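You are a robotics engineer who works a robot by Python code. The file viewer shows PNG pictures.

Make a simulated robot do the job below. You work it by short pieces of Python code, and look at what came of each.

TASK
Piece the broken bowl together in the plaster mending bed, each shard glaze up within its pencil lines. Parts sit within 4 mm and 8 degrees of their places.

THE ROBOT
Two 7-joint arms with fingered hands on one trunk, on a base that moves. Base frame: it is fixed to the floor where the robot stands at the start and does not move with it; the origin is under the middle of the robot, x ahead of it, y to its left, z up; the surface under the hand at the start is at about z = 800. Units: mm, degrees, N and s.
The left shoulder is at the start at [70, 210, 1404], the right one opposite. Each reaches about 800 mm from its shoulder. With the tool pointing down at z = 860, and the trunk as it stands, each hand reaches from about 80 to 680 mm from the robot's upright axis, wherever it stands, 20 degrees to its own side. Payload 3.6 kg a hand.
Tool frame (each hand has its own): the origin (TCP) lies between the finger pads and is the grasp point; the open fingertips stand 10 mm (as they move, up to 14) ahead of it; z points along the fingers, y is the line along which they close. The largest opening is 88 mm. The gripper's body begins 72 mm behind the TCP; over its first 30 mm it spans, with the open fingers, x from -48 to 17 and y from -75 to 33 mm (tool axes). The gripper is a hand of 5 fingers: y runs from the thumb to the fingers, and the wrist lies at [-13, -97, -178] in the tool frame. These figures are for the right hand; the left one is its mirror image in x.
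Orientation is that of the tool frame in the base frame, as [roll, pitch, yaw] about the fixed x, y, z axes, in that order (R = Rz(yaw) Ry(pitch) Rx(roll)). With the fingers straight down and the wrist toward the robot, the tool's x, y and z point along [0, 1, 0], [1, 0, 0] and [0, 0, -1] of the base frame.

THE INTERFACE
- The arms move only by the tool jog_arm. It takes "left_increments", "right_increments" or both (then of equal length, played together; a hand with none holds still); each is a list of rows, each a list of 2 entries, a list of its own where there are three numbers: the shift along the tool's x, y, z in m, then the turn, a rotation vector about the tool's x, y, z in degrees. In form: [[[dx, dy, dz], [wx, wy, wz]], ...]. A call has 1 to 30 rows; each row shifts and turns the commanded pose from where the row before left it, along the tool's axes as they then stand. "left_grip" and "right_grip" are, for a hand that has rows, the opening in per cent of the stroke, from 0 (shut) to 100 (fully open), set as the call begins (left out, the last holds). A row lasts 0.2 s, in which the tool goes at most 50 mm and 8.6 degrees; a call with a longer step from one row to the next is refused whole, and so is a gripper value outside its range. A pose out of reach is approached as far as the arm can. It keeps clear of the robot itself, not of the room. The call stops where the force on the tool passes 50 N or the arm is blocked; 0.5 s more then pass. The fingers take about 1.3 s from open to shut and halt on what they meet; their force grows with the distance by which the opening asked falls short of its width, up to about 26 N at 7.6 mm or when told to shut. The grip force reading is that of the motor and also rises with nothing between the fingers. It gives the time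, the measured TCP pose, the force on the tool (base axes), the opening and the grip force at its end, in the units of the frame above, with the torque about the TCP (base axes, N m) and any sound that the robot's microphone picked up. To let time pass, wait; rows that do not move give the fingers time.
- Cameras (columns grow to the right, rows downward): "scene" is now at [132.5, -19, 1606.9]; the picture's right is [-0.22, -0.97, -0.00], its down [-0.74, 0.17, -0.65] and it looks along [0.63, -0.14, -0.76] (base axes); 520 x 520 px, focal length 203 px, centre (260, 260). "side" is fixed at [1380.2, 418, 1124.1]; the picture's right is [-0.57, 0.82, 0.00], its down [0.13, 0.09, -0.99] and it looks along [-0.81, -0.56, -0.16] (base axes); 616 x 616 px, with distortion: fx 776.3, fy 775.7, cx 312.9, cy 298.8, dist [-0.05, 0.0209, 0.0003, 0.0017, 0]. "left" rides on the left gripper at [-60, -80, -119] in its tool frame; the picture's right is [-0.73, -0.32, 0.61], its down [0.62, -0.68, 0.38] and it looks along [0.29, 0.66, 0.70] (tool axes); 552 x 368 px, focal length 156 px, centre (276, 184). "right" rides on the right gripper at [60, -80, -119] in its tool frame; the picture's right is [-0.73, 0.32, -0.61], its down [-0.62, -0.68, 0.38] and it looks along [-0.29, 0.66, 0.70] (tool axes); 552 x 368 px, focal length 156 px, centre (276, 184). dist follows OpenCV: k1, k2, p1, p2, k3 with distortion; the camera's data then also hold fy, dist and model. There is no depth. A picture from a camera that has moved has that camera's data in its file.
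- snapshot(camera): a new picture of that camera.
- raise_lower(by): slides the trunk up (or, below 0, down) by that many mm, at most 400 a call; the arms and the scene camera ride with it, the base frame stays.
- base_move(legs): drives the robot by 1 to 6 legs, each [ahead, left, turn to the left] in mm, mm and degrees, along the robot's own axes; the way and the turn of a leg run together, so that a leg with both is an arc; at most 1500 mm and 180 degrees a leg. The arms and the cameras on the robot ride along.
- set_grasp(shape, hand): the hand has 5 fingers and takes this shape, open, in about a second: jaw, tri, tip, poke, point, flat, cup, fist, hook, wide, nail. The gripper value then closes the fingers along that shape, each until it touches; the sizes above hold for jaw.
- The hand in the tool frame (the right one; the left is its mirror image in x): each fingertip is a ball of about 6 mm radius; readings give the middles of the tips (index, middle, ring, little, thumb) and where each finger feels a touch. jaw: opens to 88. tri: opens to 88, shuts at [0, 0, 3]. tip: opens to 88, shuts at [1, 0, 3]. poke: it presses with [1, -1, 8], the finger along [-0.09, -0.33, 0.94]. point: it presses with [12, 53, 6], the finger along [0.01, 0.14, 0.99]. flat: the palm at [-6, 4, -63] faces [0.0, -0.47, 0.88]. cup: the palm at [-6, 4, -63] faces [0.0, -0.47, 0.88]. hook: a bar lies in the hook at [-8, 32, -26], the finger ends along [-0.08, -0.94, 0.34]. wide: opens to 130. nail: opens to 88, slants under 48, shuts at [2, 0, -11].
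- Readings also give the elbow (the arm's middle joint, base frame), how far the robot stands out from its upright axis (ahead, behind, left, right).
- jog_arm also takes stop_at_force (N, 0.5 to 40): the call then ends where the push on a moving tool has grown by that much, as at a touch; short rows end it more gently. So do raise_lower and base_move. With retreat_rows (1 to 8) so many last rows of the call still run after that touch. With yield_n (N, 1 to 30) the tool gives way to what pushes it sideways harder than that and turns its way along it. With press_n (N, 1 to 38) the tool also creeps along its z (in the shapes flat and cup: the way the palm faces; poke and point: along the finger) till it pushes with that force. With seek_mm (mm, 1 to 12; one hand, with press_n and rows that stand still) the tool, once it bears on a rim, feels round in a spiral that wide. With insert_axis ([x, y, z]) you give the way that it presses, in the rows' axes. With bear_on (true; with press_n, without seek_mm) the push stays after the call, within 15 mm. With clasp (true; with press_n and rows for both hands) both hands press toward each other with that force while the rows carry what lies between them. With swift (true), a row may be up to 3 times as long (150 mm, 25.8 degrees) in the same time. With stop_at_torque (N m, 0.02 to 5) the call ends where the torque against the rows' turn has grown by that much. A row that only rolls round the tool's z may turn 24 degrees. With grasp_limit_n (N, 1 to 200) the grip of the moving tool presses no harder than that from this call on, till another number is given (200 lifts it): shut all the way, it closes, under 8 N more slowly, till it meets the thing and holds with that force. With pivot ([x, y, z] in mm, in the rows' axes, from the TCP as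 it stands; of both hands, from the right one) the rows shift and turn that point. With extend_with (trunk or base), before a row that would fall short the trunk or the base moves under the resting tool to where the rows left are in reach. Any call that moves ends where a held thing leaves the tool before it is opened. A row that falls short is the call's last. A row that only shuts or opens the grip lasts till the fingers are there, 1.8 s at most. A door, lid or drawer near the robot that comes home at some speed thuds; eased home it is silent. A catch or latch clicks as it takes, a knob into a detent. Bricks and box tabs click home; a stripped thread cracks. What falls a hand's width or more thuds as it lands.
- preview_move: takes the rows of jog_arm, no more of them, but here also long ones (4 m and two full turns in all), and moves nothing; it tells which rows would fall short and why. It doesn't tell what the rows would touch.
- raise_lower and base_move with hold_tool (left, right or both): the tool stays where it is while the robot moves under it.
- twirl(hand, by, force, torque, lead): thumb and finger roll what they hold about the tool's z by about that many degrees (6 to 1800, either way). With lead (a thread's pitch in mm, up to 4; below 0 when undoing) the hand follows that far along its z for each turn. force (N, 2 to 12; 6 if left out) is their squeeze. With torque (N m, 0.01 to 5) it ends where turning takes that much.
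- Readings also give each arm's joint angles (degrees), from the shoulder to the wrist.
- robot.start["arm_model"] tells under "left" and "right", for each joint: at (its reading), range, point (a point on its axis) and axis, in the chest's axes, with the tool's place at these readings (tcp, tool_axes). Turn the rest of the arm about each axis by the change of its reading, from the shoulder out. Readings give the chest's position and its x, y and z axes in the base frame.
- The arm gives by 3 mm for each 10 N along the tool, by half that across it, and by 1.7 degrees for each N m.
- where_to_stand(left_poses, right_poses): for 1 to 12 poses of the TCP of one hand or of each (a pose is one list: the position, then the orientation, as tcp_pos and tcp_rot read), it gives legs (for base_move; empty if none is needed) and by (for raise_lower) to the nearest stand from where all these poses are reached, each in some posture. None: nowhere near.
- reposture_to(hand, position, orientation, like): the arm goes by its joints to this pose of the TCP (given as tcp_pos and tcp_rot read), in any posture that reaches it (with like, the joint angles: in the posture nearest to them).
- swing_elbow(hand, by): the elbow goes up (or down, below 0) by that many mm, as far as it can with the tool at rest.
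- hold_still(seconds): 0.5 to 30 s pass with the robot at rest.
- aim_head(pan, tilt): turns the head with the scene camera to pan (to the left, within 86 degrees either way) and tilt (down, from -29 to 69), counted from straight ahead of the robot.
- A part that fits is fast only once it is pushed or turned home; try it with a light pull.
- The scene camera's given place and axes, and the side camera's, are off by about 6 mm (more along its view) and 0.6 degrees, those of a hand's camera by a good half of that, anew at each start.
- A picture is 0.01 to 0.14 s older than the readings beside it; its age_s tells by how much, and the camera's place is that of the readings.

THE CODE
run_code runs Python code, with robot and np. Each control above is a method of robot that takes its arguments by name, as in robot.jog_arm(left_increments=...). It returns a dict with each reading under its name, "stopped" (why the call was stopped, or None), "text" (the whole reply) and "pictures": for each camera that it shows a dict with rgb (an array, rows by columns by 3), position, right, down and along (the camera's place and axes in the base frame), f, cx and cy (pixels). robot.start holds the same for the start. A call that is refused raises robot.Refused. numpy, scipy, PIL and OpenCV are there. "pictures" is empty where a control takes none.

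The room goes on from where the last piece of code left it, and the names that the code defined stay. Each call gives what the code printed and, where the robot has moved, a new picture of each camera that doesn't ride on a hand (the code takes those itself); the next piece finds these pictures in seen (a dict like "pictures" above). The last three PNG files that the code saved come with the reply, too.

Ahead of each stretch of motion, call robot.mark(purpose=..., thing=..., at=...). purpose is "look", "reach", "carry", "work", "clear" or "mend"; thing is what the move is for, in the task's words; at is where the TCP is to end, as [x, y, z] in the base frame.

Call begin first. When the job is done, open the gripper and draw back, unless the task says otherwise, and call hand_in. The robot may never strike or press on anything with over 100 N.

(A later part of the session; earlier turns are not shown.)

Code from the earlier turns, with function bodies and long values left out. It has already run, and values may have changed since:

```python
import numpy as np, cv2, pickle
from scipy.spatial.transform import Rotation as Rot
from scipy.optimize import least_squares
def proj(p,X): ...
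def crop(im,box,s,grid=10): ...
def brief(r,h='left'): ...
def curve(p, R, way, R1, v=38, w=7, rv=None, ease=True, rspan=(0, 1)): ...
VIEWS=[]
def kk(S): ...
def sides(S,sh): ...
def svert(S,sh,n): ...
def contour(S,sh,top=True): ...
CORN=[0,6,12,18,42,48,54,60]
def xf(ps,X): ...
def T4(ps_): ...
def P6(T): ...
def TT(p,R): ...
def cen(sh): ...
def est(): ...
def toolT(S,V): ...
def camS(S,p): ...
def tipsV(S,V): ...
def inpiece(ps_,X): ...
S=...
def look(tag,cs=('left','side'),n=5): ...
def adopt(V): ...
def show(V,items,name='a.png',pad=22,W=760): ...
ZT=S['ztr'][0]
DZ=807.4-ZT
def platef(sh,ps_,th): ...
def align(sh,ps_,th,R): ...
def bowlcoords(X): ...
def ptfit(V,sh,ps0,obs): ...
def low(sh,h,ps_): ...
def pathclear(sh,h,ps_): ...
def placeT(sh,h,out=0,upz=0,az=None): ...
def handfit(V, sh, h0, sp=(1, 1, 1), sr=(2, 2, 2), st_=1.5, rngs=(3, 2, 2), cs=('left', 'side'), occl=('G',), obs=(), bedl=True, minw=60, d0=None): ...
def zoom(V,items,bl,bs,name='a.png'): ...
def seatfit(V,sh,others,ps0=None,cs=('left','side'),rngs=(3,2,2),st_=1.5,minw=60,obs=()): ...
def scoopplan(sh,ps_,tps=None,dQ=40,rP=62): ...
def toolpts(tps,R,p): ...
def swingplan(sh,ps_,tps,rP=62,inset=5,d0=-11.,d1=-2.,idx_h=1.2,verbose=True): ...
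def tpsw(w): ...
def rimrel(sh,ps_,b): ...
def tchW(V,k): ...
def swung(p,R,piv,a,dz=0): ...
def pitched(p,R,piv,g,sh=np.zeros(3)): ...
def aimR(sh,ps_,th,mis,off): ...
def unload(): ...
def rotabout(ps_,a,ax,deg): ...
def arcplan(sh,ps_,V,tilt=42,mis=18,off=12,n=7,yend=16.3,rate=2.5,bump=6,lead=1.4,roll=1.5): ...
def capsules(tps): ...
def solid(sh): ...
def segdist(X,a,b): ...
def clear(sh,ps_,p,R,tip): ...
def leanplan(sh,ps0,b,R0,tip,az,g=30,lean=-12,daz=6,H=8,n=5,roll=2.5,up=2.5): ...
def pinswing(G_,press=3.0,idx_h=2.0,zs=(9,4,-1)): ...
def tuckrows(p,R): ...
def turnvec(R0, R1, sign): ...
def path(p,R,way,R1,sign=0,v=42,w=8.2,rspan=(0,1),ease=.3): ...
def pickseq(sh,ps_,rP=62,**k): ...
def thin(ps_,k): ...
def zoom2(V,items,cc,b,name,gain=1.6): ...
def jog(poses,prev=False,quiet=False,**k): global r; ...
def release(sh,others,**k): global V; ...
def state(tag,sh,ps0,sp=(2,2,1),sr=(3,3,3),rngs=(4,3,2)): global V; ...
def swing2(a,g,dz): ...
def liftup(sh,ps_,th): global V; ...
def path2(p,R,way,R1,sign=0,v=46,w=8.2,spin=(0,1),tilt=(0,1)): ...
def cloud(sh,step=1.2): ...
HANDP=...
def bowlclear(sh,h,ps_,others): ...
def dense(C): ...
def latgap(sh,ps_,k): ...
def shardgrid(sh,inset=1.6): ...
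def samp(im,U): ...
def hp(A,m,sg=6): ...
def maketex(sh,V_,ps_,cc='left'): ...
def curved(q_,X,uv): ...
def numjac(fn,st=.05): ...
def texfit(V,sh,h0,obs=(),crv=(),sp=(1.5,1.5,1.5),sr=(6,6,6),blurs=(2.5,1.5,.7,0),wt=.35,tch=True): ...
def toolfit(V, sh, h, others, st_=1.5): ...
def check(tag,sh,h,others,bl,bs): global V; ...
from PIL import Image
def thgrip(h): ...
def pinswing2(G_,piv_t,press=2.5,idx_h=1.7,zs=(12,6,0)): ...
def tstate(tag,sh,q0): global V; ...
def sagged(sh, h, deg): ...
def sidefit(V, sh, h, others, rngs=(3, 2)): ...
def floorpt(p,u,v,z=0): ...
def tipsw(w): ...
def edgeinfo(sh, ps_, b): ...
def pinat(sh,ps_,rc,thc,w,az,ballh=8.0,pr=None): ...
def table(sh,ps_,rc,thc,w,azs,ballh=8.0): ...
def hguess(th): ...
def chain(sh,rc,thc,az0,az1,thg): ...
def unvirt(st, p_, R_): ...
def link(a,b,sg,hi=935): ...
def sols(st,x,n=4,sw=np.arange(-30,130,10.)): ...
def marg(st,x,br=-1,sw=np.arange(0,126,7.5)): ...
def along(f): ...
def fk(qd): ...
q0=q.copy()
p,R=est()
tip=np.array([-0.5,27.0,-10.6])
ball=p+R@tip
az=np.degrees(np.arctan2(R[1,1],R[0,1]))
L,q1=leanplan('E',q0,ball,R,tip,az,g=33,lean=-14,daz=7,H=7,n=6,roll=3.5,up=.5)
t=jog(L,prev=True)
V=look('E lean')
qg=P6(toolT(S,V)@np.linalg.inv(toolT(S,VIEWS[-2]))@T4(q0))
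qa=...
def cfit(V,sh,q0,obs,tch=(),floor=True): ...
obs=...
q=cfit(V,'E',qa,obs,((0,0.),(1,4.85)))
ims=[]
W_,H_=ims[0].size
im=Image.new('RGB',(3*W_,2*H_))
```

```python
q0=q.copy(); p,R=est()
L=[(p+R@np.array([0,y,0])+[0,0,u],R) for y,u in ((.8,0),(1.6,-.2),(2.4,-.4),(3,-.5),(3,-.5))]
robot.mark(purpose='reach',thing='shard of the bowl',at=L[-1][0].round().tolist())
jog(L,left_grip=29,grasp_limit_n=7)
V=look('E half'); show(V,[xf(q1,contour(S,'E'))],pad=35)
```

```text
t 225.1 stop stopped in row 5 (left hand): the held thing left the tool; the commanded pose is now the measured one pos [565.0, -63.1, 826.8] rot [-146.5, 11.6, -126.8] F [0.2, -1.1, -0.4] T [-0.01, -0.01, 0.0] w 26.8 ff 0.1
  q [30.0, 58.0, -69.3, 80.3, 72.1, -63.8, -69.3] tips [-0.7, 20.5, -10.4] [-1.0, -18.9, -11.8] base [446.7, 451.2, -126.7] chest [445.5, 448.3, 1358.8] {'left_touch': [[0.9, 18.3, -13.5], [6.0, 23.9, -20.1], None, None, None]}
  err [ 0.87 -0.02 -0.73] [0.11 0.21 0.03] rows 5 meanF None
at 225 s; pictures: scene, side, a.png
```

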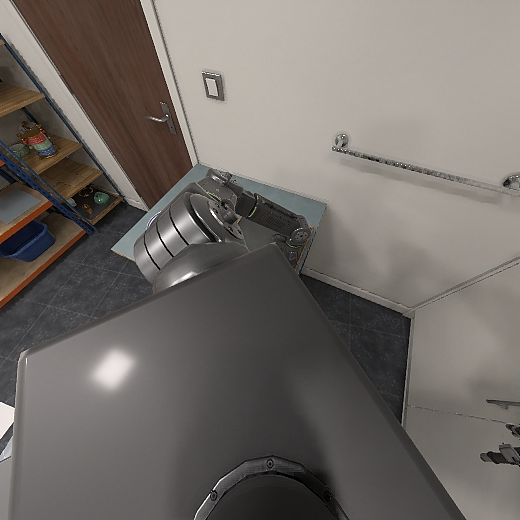

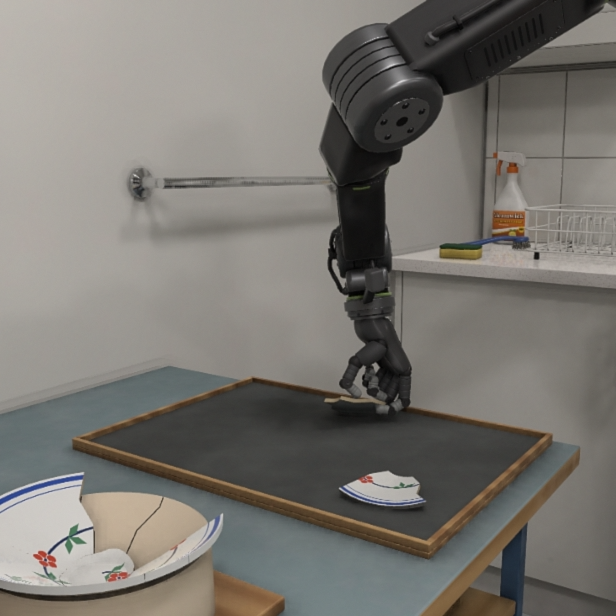

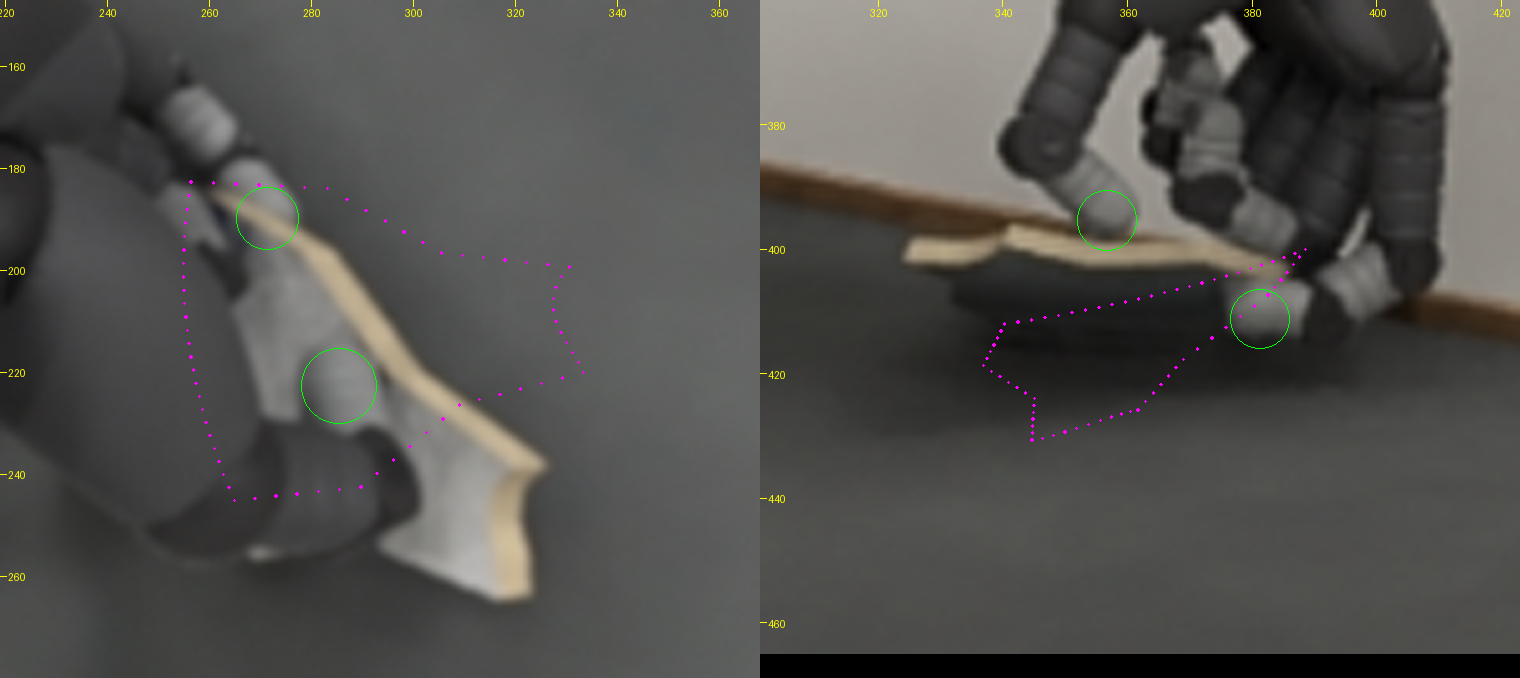

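```python
obs=[('left','Rr',(260.5,186)),('left','Ri',(318.3,240.3)),('left','Rib',(325.7,238)),('left','Li',(315,264.3)),('left','Lib',(323,263.5)),('side','Li',(325.7,398.2)),('side','Ri',(341.3,396))]
q=cfit(V,'E',q0,obs,((0,0.),(1,4.85)))
print((xf(q,contour(S,'E',False))[:,2]-ZT)[CORN].round(), bowlcoords(inpiece(q,np.array([tipsV(S,V)[0],tchW(V,0),tchW(V,1),tipsV(S,V)[1]]))).round(1))
T=toolT(S,V); print(align('E',q,194,T[:3,:3]), tipsV(S,V)[:,2]-ZT-DZ)
s_,t_,n_=platef('E',q,194); print('tool frame: outward',T[:3,:3].T@s_,'tangent',T[:3,:3].T@t_,'normal',T[:3,:3].T@n_)
print('world',s_,t_,n_)
show(V,[xf(q,contour(S,'E')),xf(q,contour(S,'E',False))],pad=25)
```

```text
res [-1.4 -0.6  1.7 -1.7 -0.1  1.6  1.3  1.1 -1.8  1.2  1.3  0.   1.5  1.  -0.3  0.3 -1. ]
[39. 31. 28. 18. -0. 12. 23. 34.] [[192.3   5.3  -4.3  87.2  36.5]
 [192.3   6.   -0.2  84.6  39.6]
 [192.6  -2.6   5.1  89.   48.6]
 [195.4  40.8  12.5  48.2  32.1]]
(np.float64(66.44217683650058), np.float64(35.61940831442304)) [16.44 39.  ]
tool frame: outward [ 0.3   0.91 -0.29] tangent [ 0.85 -0.12  0.51] normal [ 0.43 -0.4  -0.81]
world [-0.88  0.35 -0.32] [-0.15 -0.84 -0.53] [-0.45 -0.41  0.79]
at 225 s; pictures: a.png
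```

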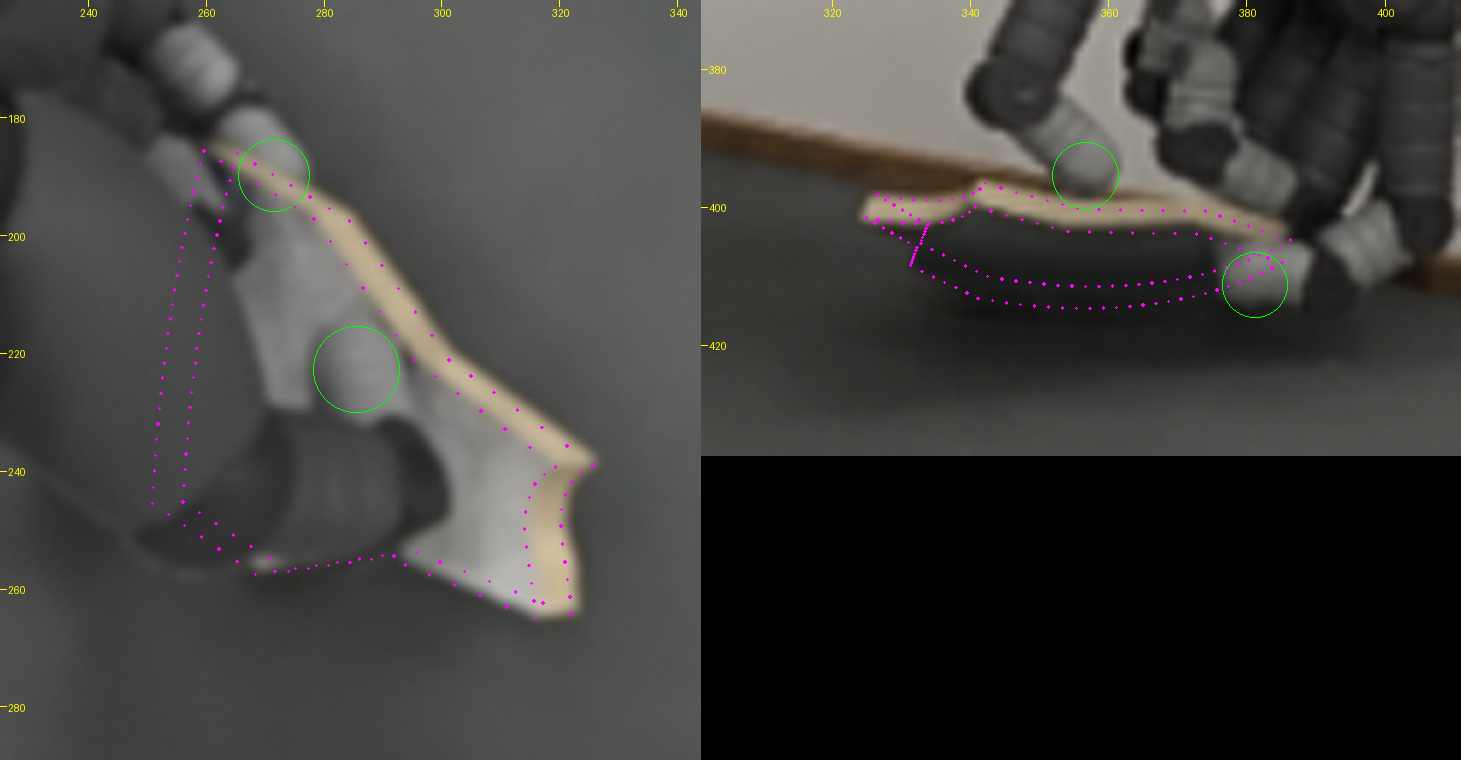

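```python
q0=q.copy(); p,R=est()
L=[(p+R@np.array([0,y,0]),R) for y in (.5,1.1,1.8,2.5,3.2,3.7,4,4)]
robot.mark(purpose='reach',thing='shard of the bowl',at=L[-1][0].round().tolist())
jog(L,left_grip=0,grasp_limit_n=7)
V=look('E closed'); show(V,[xf(q1,contour(S,'E'))],pad=35)
```

```text
t 227.2 stop None pos [563.2, -59.6, 825.2] rot [-146.5, 11.6, -126.8] F [-0.4, 0.7, 0.4] T [-0.01, 0.03, 0.01] w 14.8 ff 0.1
  q [30.0, 57.6, -69.4, 80.2, 71.8, -63.7, -68.9] tips [-1.8, 17.5, -9.7] [-2.4, -7.7, -11.7] base [446.7, 451.1, -126.7] chest [445.5, 448.3, 1358.8] {'left_touch': [[-1.5, 14.3, -13.3], [7.2, 17.0, -20.5], None, None, None]}
  err [0.64 0.7  1.04] [ 0.07  0.06 -0.02] rows 8 meanF None
at 227 s; pictures: scene, side, a.png
```

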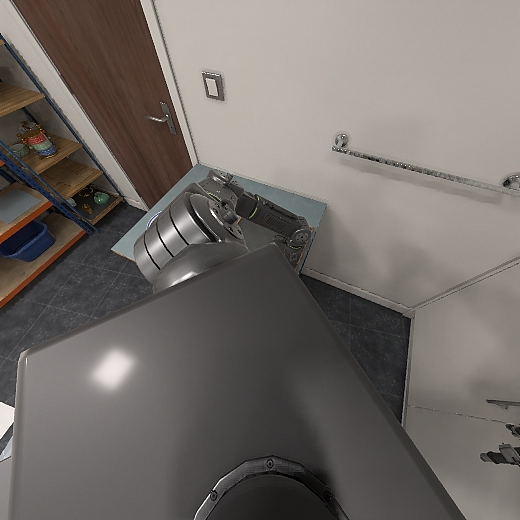

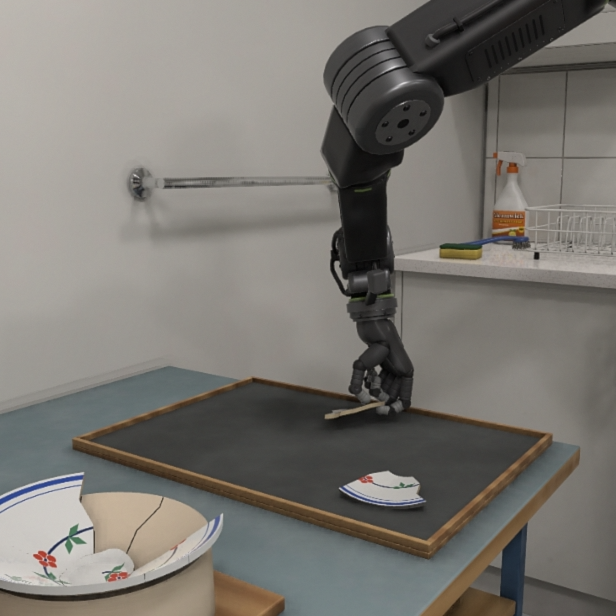

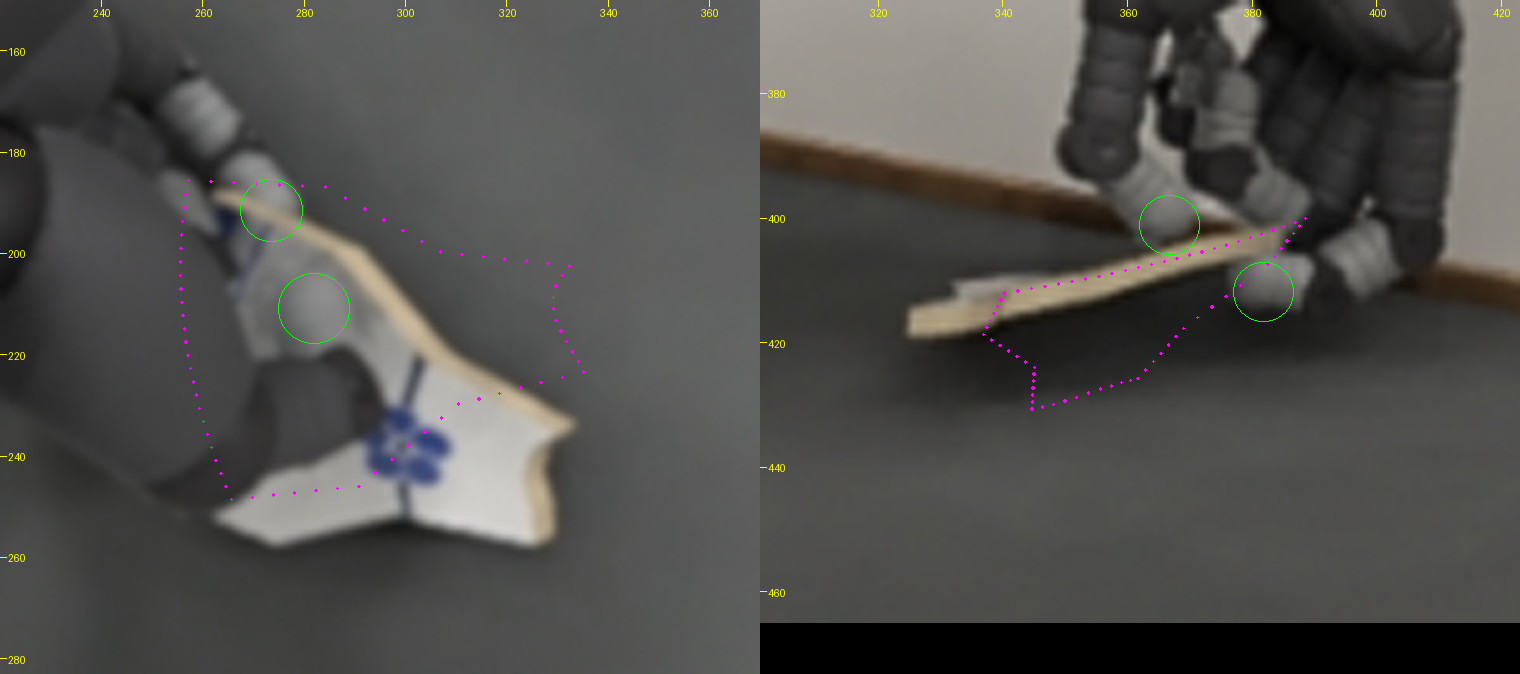

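```python
r=robot.hold_still(seconds=0.5); brief(r)
V=look('E closed b'); show(V,[xf(q1,contour(S,'E'))],pad=35)
```

```text
t 227.7 stop None pos [563.2, -59.6, 825.2] rot [-146.5, 11.6, -126.8] F [-0.1, -0.9, 0.0] T [0.03, 0.01, -0.01] w 12.5 ff 0.2
  q [30.0, 57.6, -69.4, 80.2, 71.8, -63.7, -68.9] tips [-1.8, 17.5, -9.7] [-1.1, -6.3, -10.8] base [446.7, 451.2, -126.7] chest [445.5, 448.3, 1358.8] {'left_touch': [[-0.9, 13.9, -12.9], [6.3, 17.2, -20.2], None, None, None]}
at 228 s; pictures: scene, side, a.png
```

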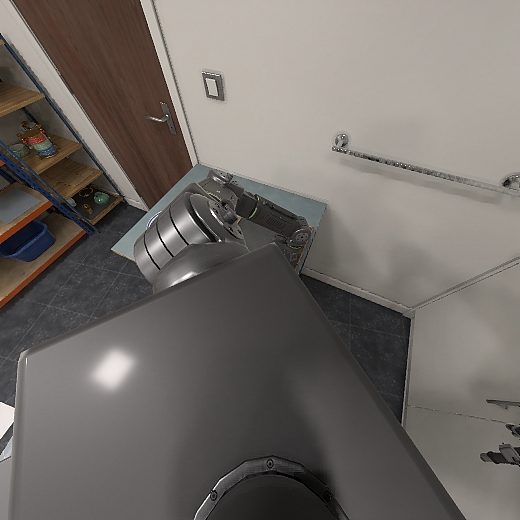

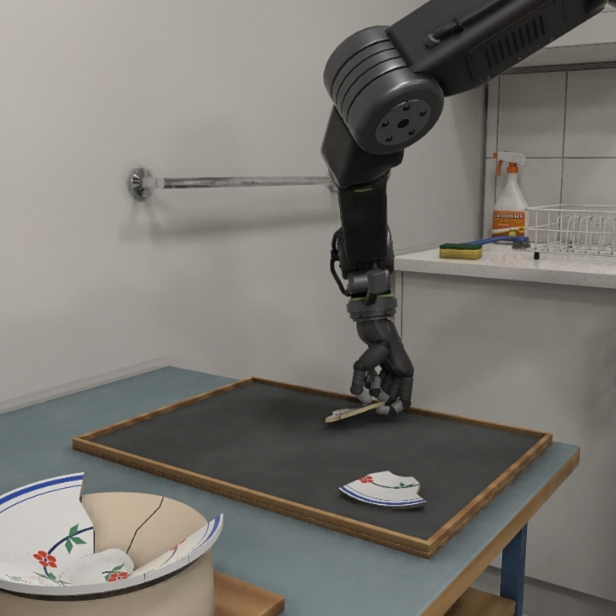

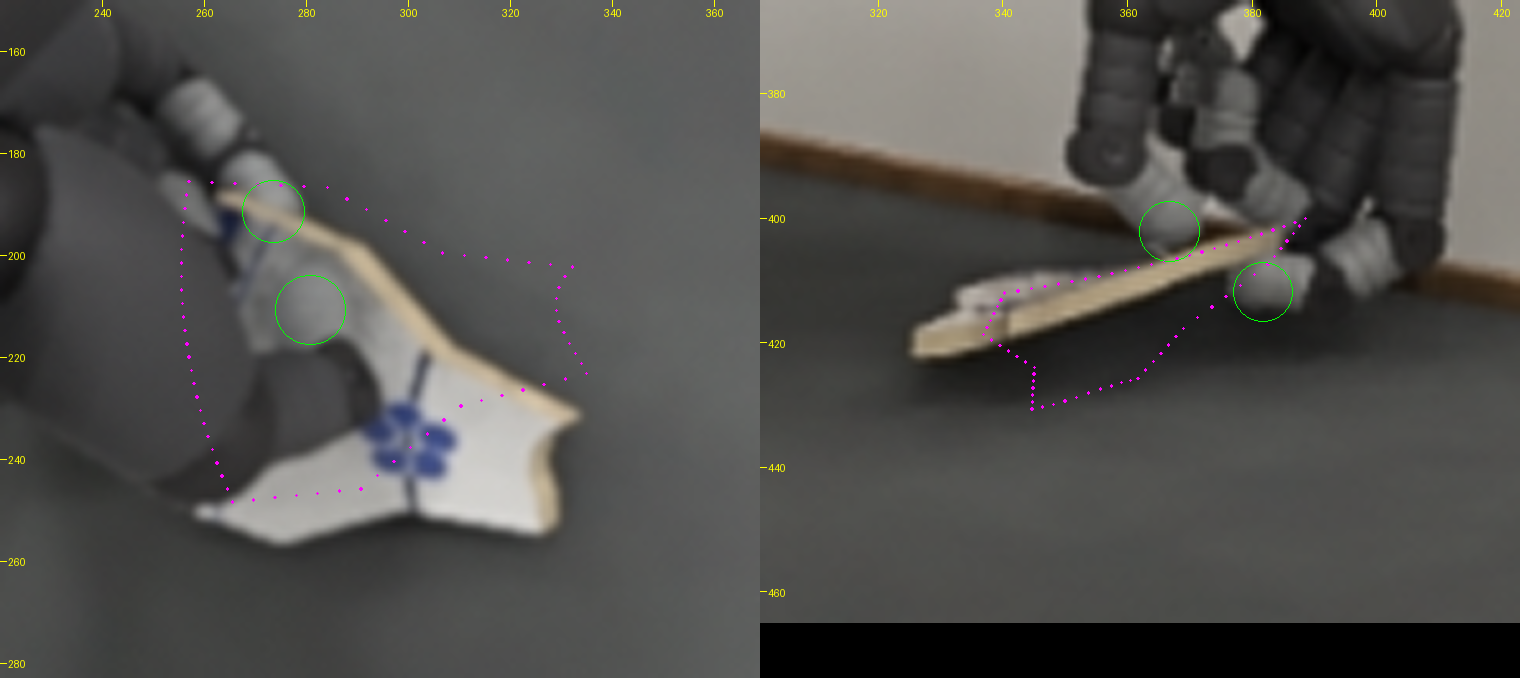

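```python
obs=[('left','Rr',(262.5,189.7)),('left','Ri',(328.5,234)),('left','Rib',(333.7,231.3)),('left','Li',(325.7,254.5)),('left','Lib',(329.3,253)),('left','Lr',(258.3,250.5)),('side','Lib',(325.7,422)),('side','Rrb',(384,406))]
q=cfit(V,'E',q0,obs,((0,0.),(1,4.85)),floor=False)
q=state('E closed c','E',q,rngs=(2,2),sp=(1,1,1),sr=(1.5,1.5,1.5))
print(bowlcoords(inpiece(q,np.array([tipsV(S,V)[0],tchW(V,0),tchW(V,1),tipsV(S,V)[1]]))).round(1))
T=toolT(S,V); s_,t_,n_=platef('E',q,194); print('tool frame: outward',T[:3,:3].T@s_,'tangent',T[:3,:3].T@t_,'normal',T[:3,:3].T@n_)
show(V,[xf(q,contour(S,'E')),xf(q,contour(S,'E',False))],pad=15)
```

```text
res [-2.8  2.5  1.7 -0.3 -0.3  1.1  1.8  0.6  2.3 -0.6 -4.5 -3.1  0.7  0.  -0.2  2.4  0.   0.4]
fit E shift [-0.59  0.35  0.99] turn [-1.86  1.83 -1.26] tool [ 0.21 -0.35  0.05  0.   -0.01  0.  ] n [32, 14]  rms 0.53
index: th 191.2 depth 6.7 height -3.3 | thumb: th 191.8 depth 23.4 height 13.7 | low line 242.2 tilt 42.9 tips over tray [16.17 29.83]
depth,th,gap,ball [  6.56 189.55  20.42  16.17] clear [-2.2 -0.2] mis,off [48. 26.] corners [18. 17. 22. 19. -3.  1.  7. 11.]
0 [[190.79   7.14   1.58  82.6   40.56]]
1 [[192.86  -1.93   6.51  87.73  49.52]]
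[[191.7   6.7  -4.5  86.2  35.6]
 [191.3   7.2   0.4  83.2  39.5]
 [193.3  -1.9   5.3  88.4  48.5]
 [192.5  23.4  12.5  63.   41.3]]
tool frame: outward [ 0.35  0.74 -0.58] tangent [ 0.89 -0.07  0.45] normal [ 0.29 -0.67 -0.68]
at 228 s; pictures: a.png
```

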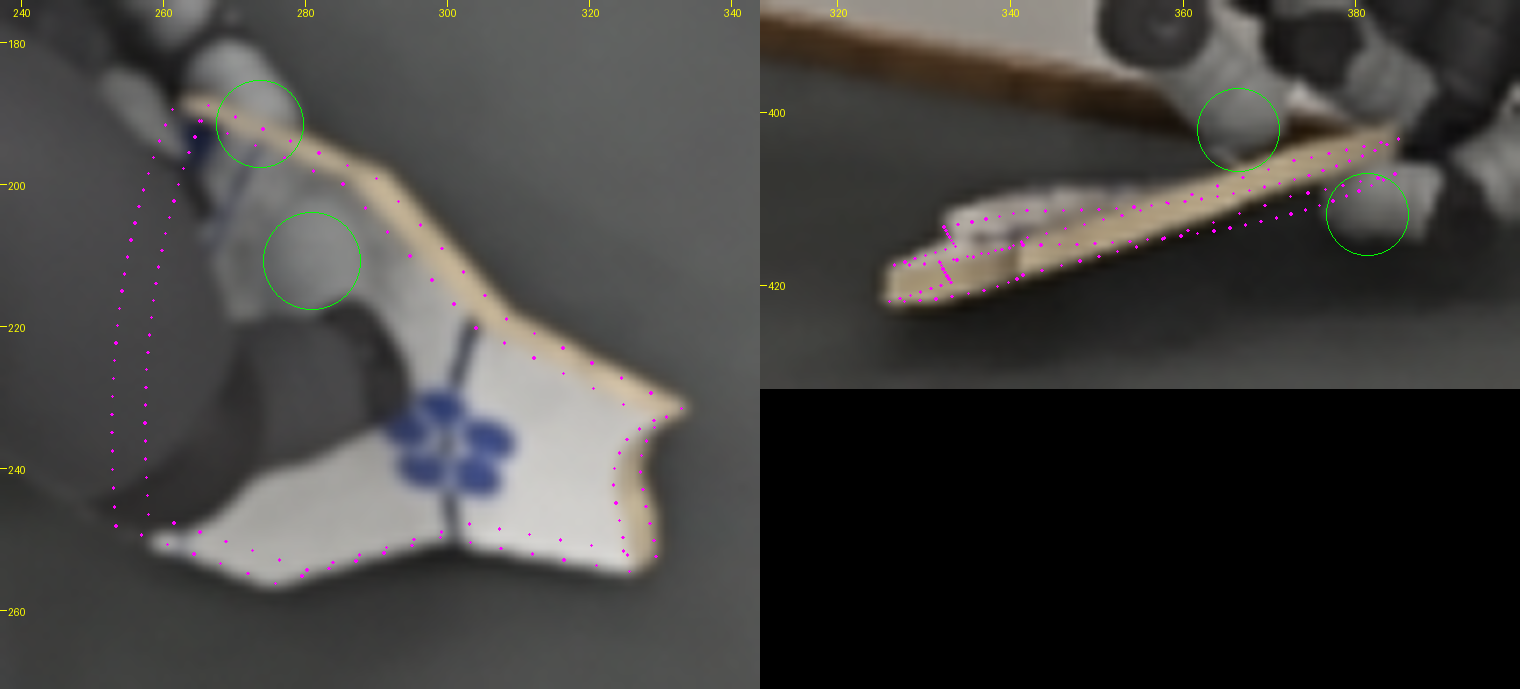

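```python
q0=q.copy(); p,R=est()
L=[(p+R@np.array([0,y,0]),R) for y in (.8,1.6,2.2,2.5,2.5)]
robot.mark(purpose='reach',thing='shard of the bowl',at=L[-1][0].round().tolist())
jog(L,left_grip=0,grasp_limit_n=10)
V=look('E closed d'); show(V,[xf(q0,contour(S,'E'))],pad=25)
```

```text
t 229.2 stop None pos [562.9, -60.2, 824.2] rot [-146.3, 11.5, -126.8] F [0.2, 0.2, -0.1] T [-0.05, -0.02, -0.02] w 8.7 ff 10.1
  q [29.9, 57.4, -69.4, 80.2, 71.5, -63.7, -68.7] tips [-2.0, 11.7, -11.5] [-2.5, -2.6, -14.0] base [446.7, 451.1, -126.7] chest [445.4, 448.4, 1358.8] {'left_touch': [[-1.6, 9.9, -12.5], None, None, None, [-3.1, 0.8, -8.1]]}
  err [ 1.13 -1.33  0.82] [-0.11 -0.05 -0.03] rows 5 meanF None
at 229 s; pictures: scene, side, a.png
```

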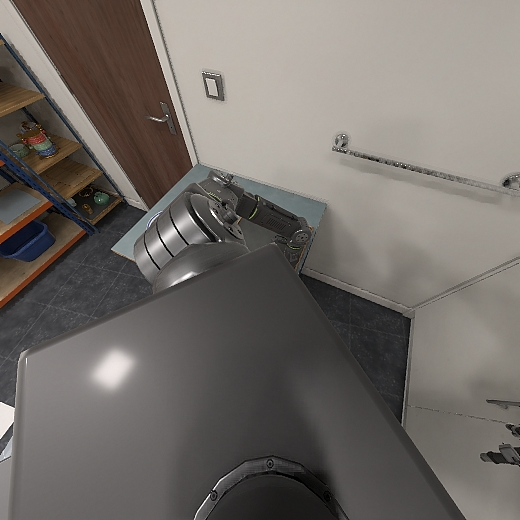

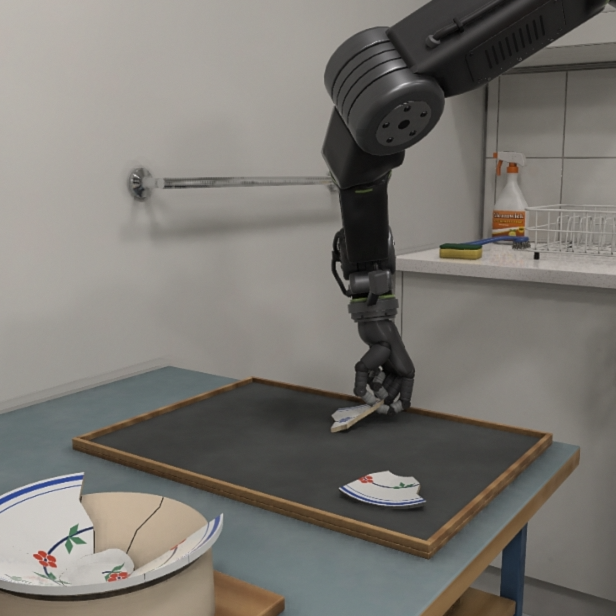

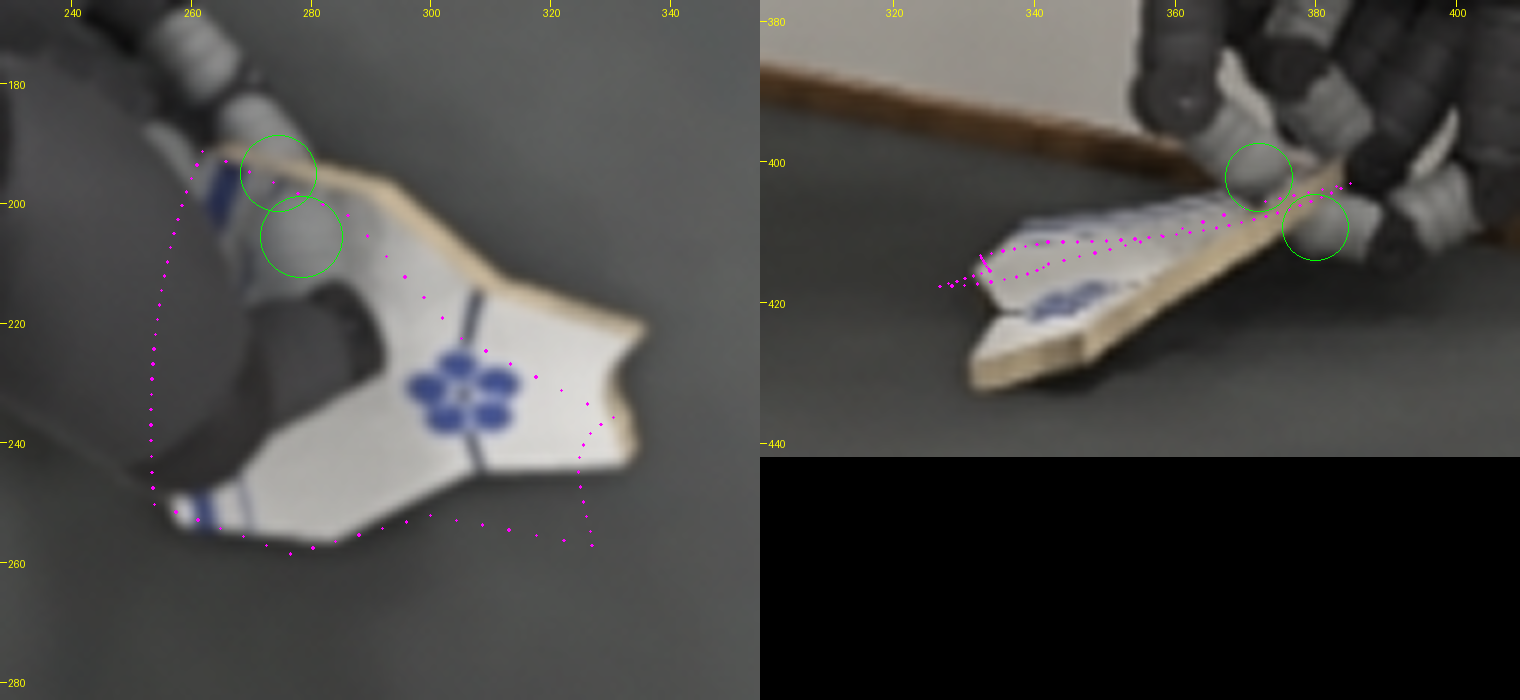

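```python
obs=[('left','Rr',(263.3,192)),('left','Ri',(333.3,223)),('left','Rib',(336,220.5)),('left','Li',(331.7,243.7)),('left','Lr',(257.7,254)),('side','Lib',(331.5,432.3)),('side','Li',(331,427.8)),('side','Rib',(347.5,428.5)),('side','Rr',(383.5,399.3))]
q=cfit(V,'E',q0,obs,((0,0.),(4,4.85)),floor=False)
def edged(sh,X):
    # distance of points (piece frame) inside the right edge, along the surface
    rl,tl,rr,tr=sides(S,sh); B=bowlcoords(X); a=np.arctan(kk(S)); rc=S['m'][0]-B[:,1]*np.cos(a); return np.c_[B[:,:3],np.radians((B[:,0]-np.interp(rc,rr,tr)+180)%360-180)*rc*.98]
pts_=lambda:np.array([tipsV(S,V)[0],tchW(V,0),tipsV(S,V)[1],tchW(V,4)])
print(edged('E',inpiece(q,pts_())).round(1))
q=state('E closed e','E',q,rngs=(2,2),sp=(1,1,1),sr=(1.5,1.5,1.5))
print(edged('E',inpiece(q,pts_())).round(1))
T=toolT(S,V); s_,t_,n_=platef('E',q,194); print('tool frame: outward',T[:3,:3].T@s_,'tangent',T[:3,:3].T@t_,'normal',T[:3,:3].T@n_)
show(V,[xf(q,contour(S,'E')),xf(q,contour(S,'E',False))],pad=15)
```

```text
res [-1.6 -0.4  1.1  0.7 -0.   1.2  0.4  0.4  0.   0.2  0.6  0.6  1.   0.3  0.5  0.9  1.2  1.  -0.5 -0.5]
[[192.5   8.6  -2.5   4.6]
 [192.7   8.7  -0.4   4.8]
 [192.8  14.9  10.6   6.1]
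 [193.9  17.5   4.5   7.9]]
fit E shift [ 0.13 -0.61  0.32] turn [ 1.76 -0.04  0.05] tool [ 0.25 -0.69  0.33 -0.01 -0.   -0.  ] n [34, 44]  rms 0.39
index: th 192.2 depth 8.7 height -1.9 | thumb: th 192.1 depth 14.9 height 11.2 | low line 253.5 tilt 32.6 tips over tray [19.91 29.81]
depth,th,gap,ball [  7.91 190.75  24.6   19.91] clear [-3.5 -2.9] mis,off [33. 26.] corners [ 8. 12. 21. 25.  1. -0.  1.  0.]
0 [[192.29   8.8    0.15  81.95  38.47]]
4 [[193.41  17.58   5.15  71.84  38.1 ]]
[[192.7   9.   -3.2   4.8]
 [192.8   9.1  -1.1   5. ]
 [192.7  15.2  10.    5.9]
 [193.9  17.9   3.9   8. ]]
tool frame: outward [ 0.43  0.54 -0.72] tangent [ 0.89 -0.12  0.43] normal [ 0.14 -0.83 -0.54]
at 229 s; pictures: a.png
```

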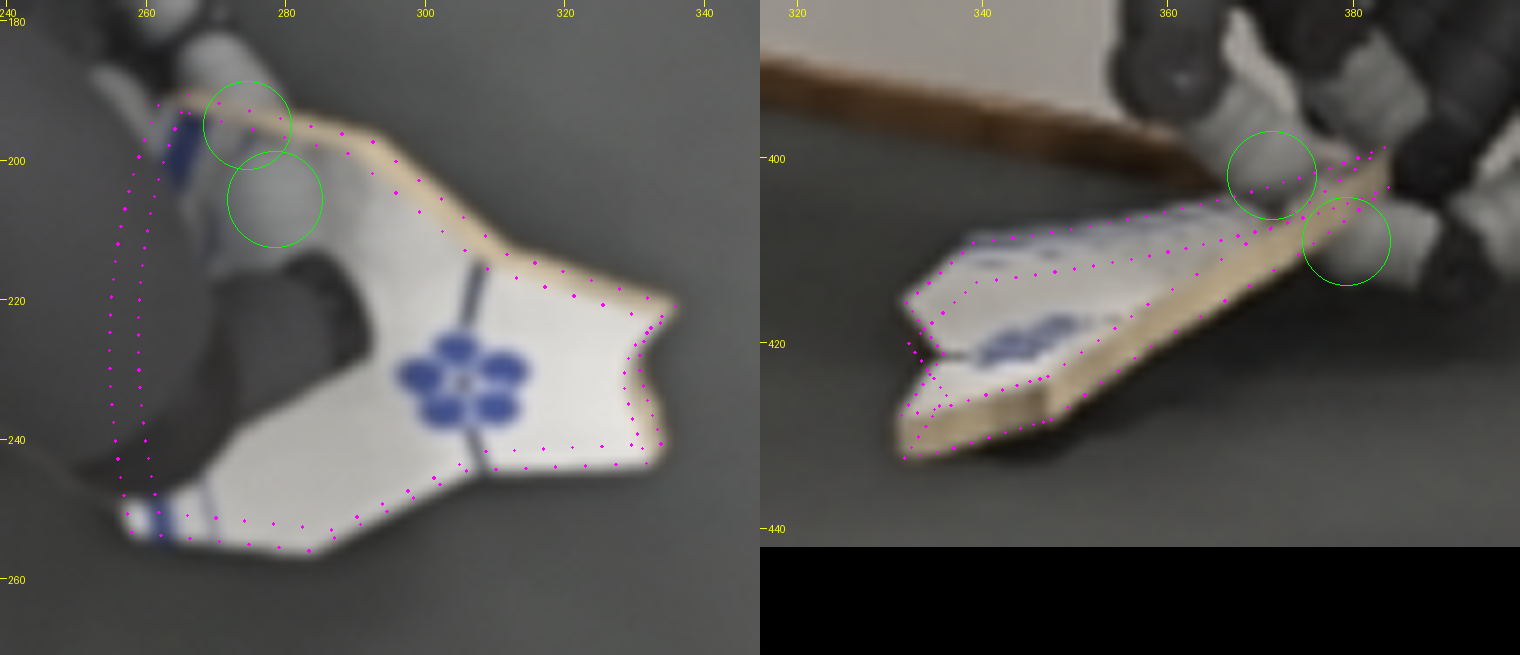

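```python
q0=q.copy(); g1=liftup('E',q0,194); print(r['left_touch'])
```

```text
t 231.1 stop None pos [576.6, -60.7, 873.3] rot [-146.4, 11.4, -127.0] F [0.5, 0.3, 0.0] T [-0.01, 0.01, 0.02] w 3.9 ff 11.3
  q [30.5, 65.6, -67.4, 90.7, 73.7, -67.1, -66.5] tips [-2.9, 11.5, -11.1] [-3.2, -3.6, -11.7] base [446.7, 451.2, -126.7] chest [445.6, 448.3, 1358.8] {'left_touch': [[0.3, 6.8, -8.2], None, None, None, [-1.5, 2.4, -7.9]]}
  err [-1.52  0.61 -0.25] [-0.1   0.12 -0.19] rows 7 meanF None
[[0.3, 6.8, -8.2], None, None, None, [-1.5, 2.4, -7.9]]
at 231 s; pictures: scene, side, a.png
```

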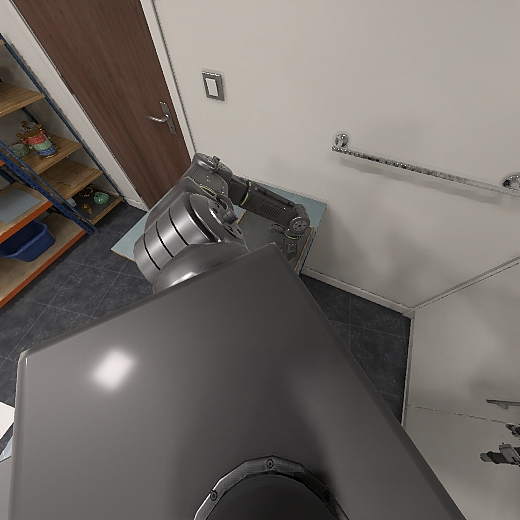

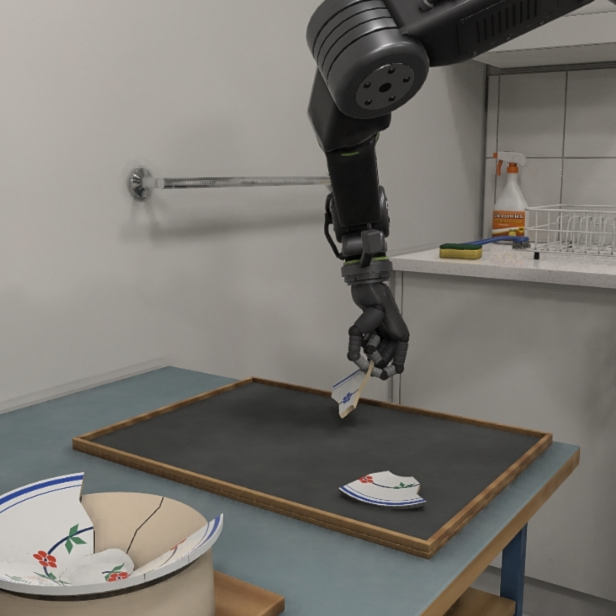

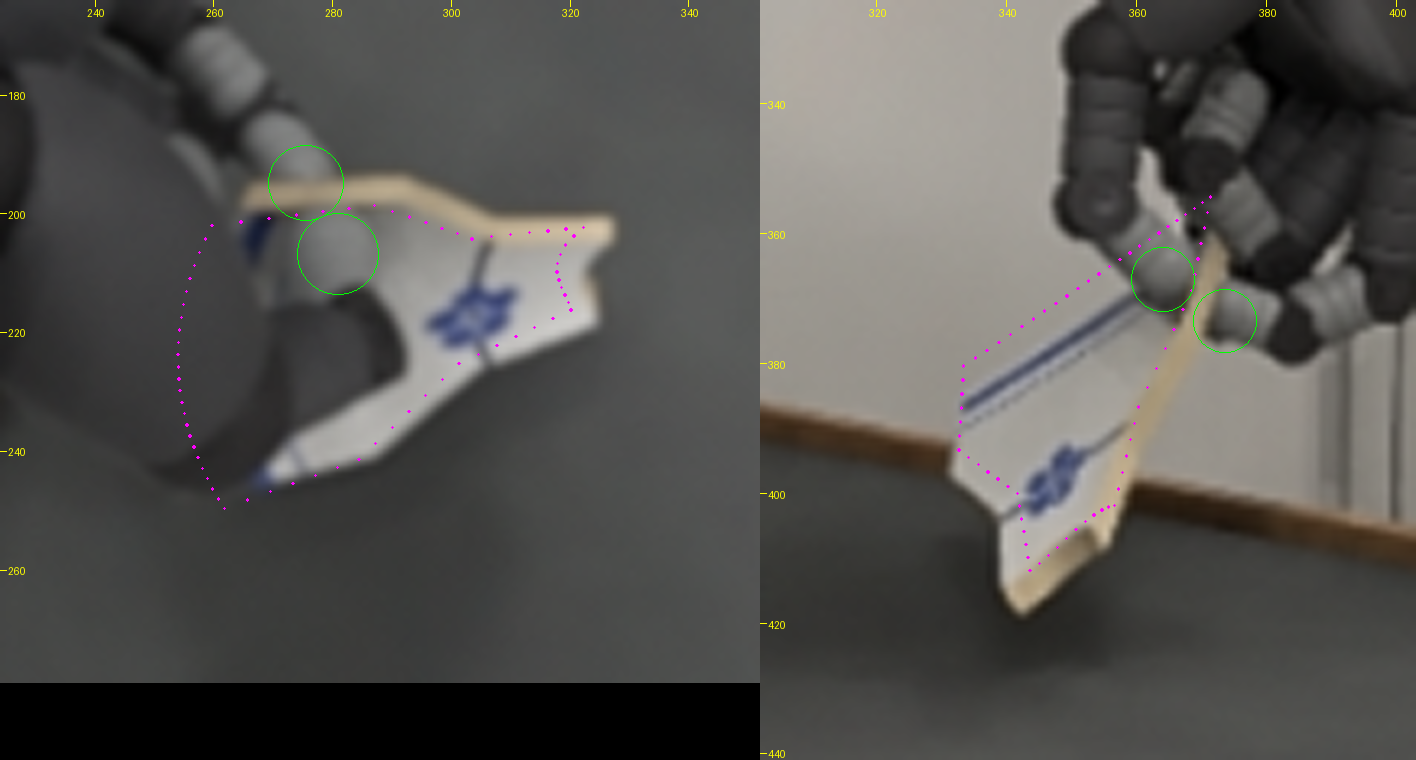

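```python
obs=[('left','Rr',(264.3,199.5)),('left','Ri',(326,205.3)),('left','Rib',(327.5,201.3)),('left','Li',(324.5,218.7)),('side','Lib',(342.3,418.7)),('side','Li',(339.3,414.3)),('side','Rib',(356,408.3))]
qa=cfit(V,'E',g1,obs,((0,0.),(4,4.85)),floor=False); h=P6(np.linalg.inv(toolT(S,V))@T4(qa))
q,h=texfit(V,'E',h,obs,blurs=(1.5,.7,0)); show(V,[xf(q,contour(S,'E')),xf(q,contour(S,'E',False))],pad=15)
print(edged('E',inpiece(q,pts_())).round(1)); print(align('E',q,thgrip(h),toolT(S,V)[:3,:3]),thgrip(h))
for sg in (0,5):
    pp,RR=placeT('E',sagged('E',h,sg),5,17); print(pp,Rot.from_matrix(RR).as_euler('xyz',degrees=True))
```

```text
res [-0.5 -0.   1.4 -0.6 -0.9  0.4 -0.1  0.2 -0.  -0.4  0.9 -0.  -0.8  0.8  0.4 -0.5]
texfit inhand [-0.06  0.05 -0.15 -0.39  0.1   0.66] rms 0.47 obs [array([-0.3, -0.1]), array([ 0.7, -0.4]), array([-0.6,  0.2]), array([-0.4, -0.1]), array([ 0.2, -0.2]), array([0.8, 0.1]), array([-0.4,  0.4])] touch [[195.5, 13.0, 0.3], [194.4, 14.6, 4.6]]
  to seat: radial 370.6 tang -190.8 over-surface -239.8 turn [ 36.65  10.52 -29.19]
[[192.7  11.5  -4.4   5.3]
 [195.5  13.    0.3   9.4]
 [191.6  12.6  10.6   4.1]
 [194.4  14.6   4.6   8.1]]
(np.float64(6.334999603175402), np.float64(27.305086485938673)) 192.83692261312007
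[979.18 -16.46 895.42] [-123.13  -18.45  -98.07]
[979.51 -16.38 896.12] [-118.26  -16.6   -99.54]
at 231 s; pictures: a.png
```

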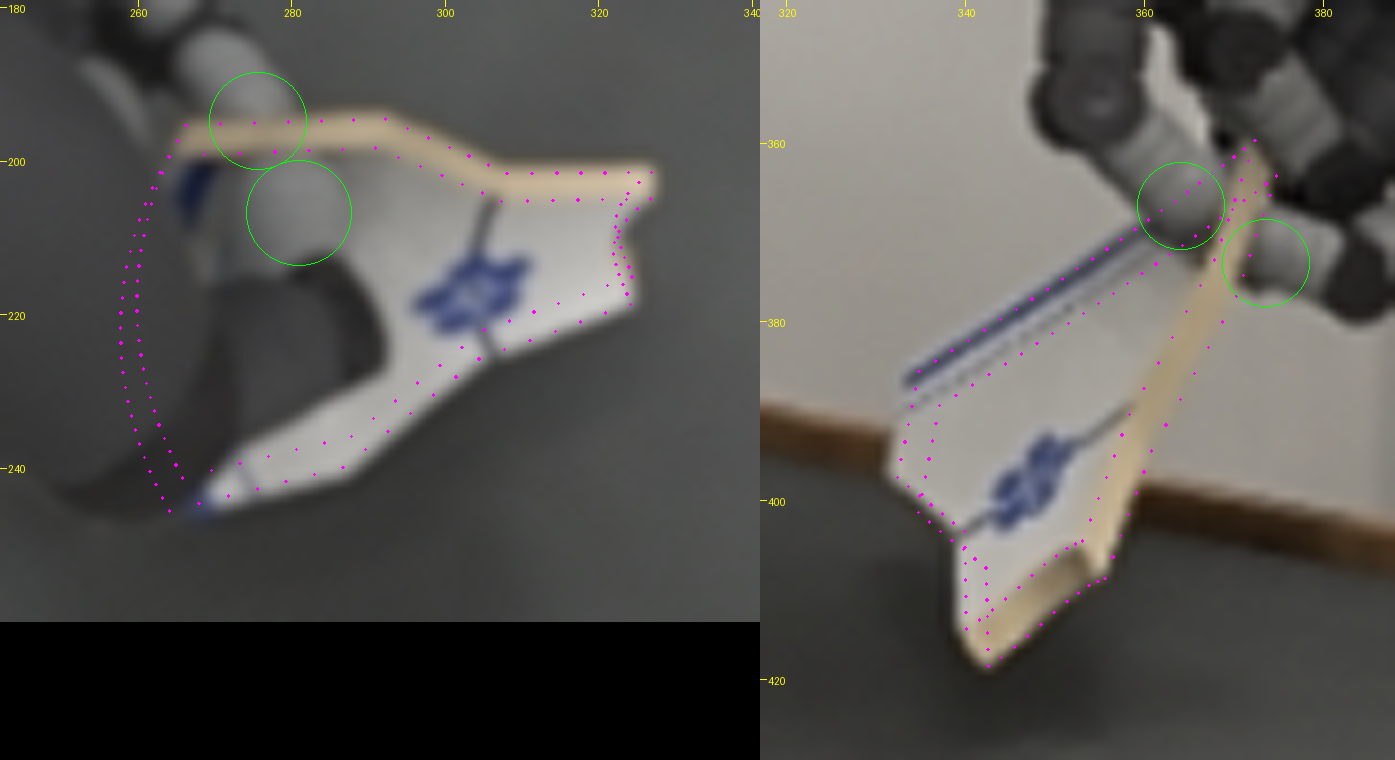

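```python
adopt(V); hE0=h.copy(); hs=sagged('E',h,5); pp,RR=placeT('E',hs,5,17); p,R=est()
mid=np.array([745,-62,868.])
C_=curve(p,R,[mid],RR,v=30,w=5); print(len(C_),low('E',sagged('E',h,10),C_).round(), [round((x[0]+HANDP@x[1].T)[:,2].min()) for x in C_])
C2=curve(mid,RR,[[850,-45,900],pp+[-35,-8,28],pp+[-6,-1,12],pp],RR,v=36); pf,Rf=placeT('E',hs)
print(len(C2),pathclear('E',sagged('E',h,12),C2).round(),bowlclear('E',sagged('E',h,12),C2,'GFCDB'))
t=jog(C_+thin(C2,2)+[(pf,Rf),(pf+Rf@[0,0,-33]+[0,0,14],Rf)],prev=True); assert t.startswith('every'),t
robot.mark(purpose='carry',thing='shard of the bowl',at=pf.round().tolist())
jog(C_,left_grip=0,grasp_limit_n=12)
V=look('E midway'); q,h=texfit(V,'E',hs,blurs=(2.5,1.5,.7,0)); show(V,[xf(q,contour(S,'E'))],pad=15); print(edged('E',inpiece(q,pts_())).round(1))
```

```text
12 [825. 825. 825. 826. 826. 826. 827. 827. 828. 828. 829. 829.] [871, 869, 867, 864, 862, 859, 857, 855, 853, 852, 851, 850]
9 [169. 144. 114.  82.  48.  18.  15.  19.   8.] [[194. 168. 138. 106.  74.  49.  32.  17.   5.]
 [231. 207. 179. 151. 123. 100.  81.  64.  56.]]
t 234.0 stop None pos [747.0, -62.2, 869.8] rot [-118.2, -16.4, -99.8] F [-0.5, -0.2, -0.3] T [0.02, 0.01, -0.03] w 2.5 ff 12.5
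  q [12.8, 78.4, -71.3, 99.8, 27.0, -57.8, -3.6] tips [-1.4, 10.7, -11.0] [-3.1, -1.5, -12.0] base [446.7, 451.2, -126.7] chest [447.8, 448.1, 1358.4] {'left_touch': [[0.0, 7.0, -7.8], None, None, None, [-0.8, 2.7, -8.6]]}
  err [ 2.  -0.2  1.8] [ 0.19 -0.09 -0.25] rows 12 meanF None
texfit inhand [-0.47  0.39  1.49 -0.64 -2.78 -7.25] rms 0.40 obs [] touch [[194.8, 12.7, 0.3], [194.2, 12.2, 4.7]]
  to seat: radial 222.3 tang -89.5 over-surface -146.1 turn [-4.46  3.01  5.3 ]
[[192.6  10.9  -3.3   5.2]
 [194.8  12.7   0.3   8.4]
 [191.6  10.2   9.    3.6]
 [194.2  12.2   4.7   7.6]]
at 234 s; pictures: scene, side, a.png
```

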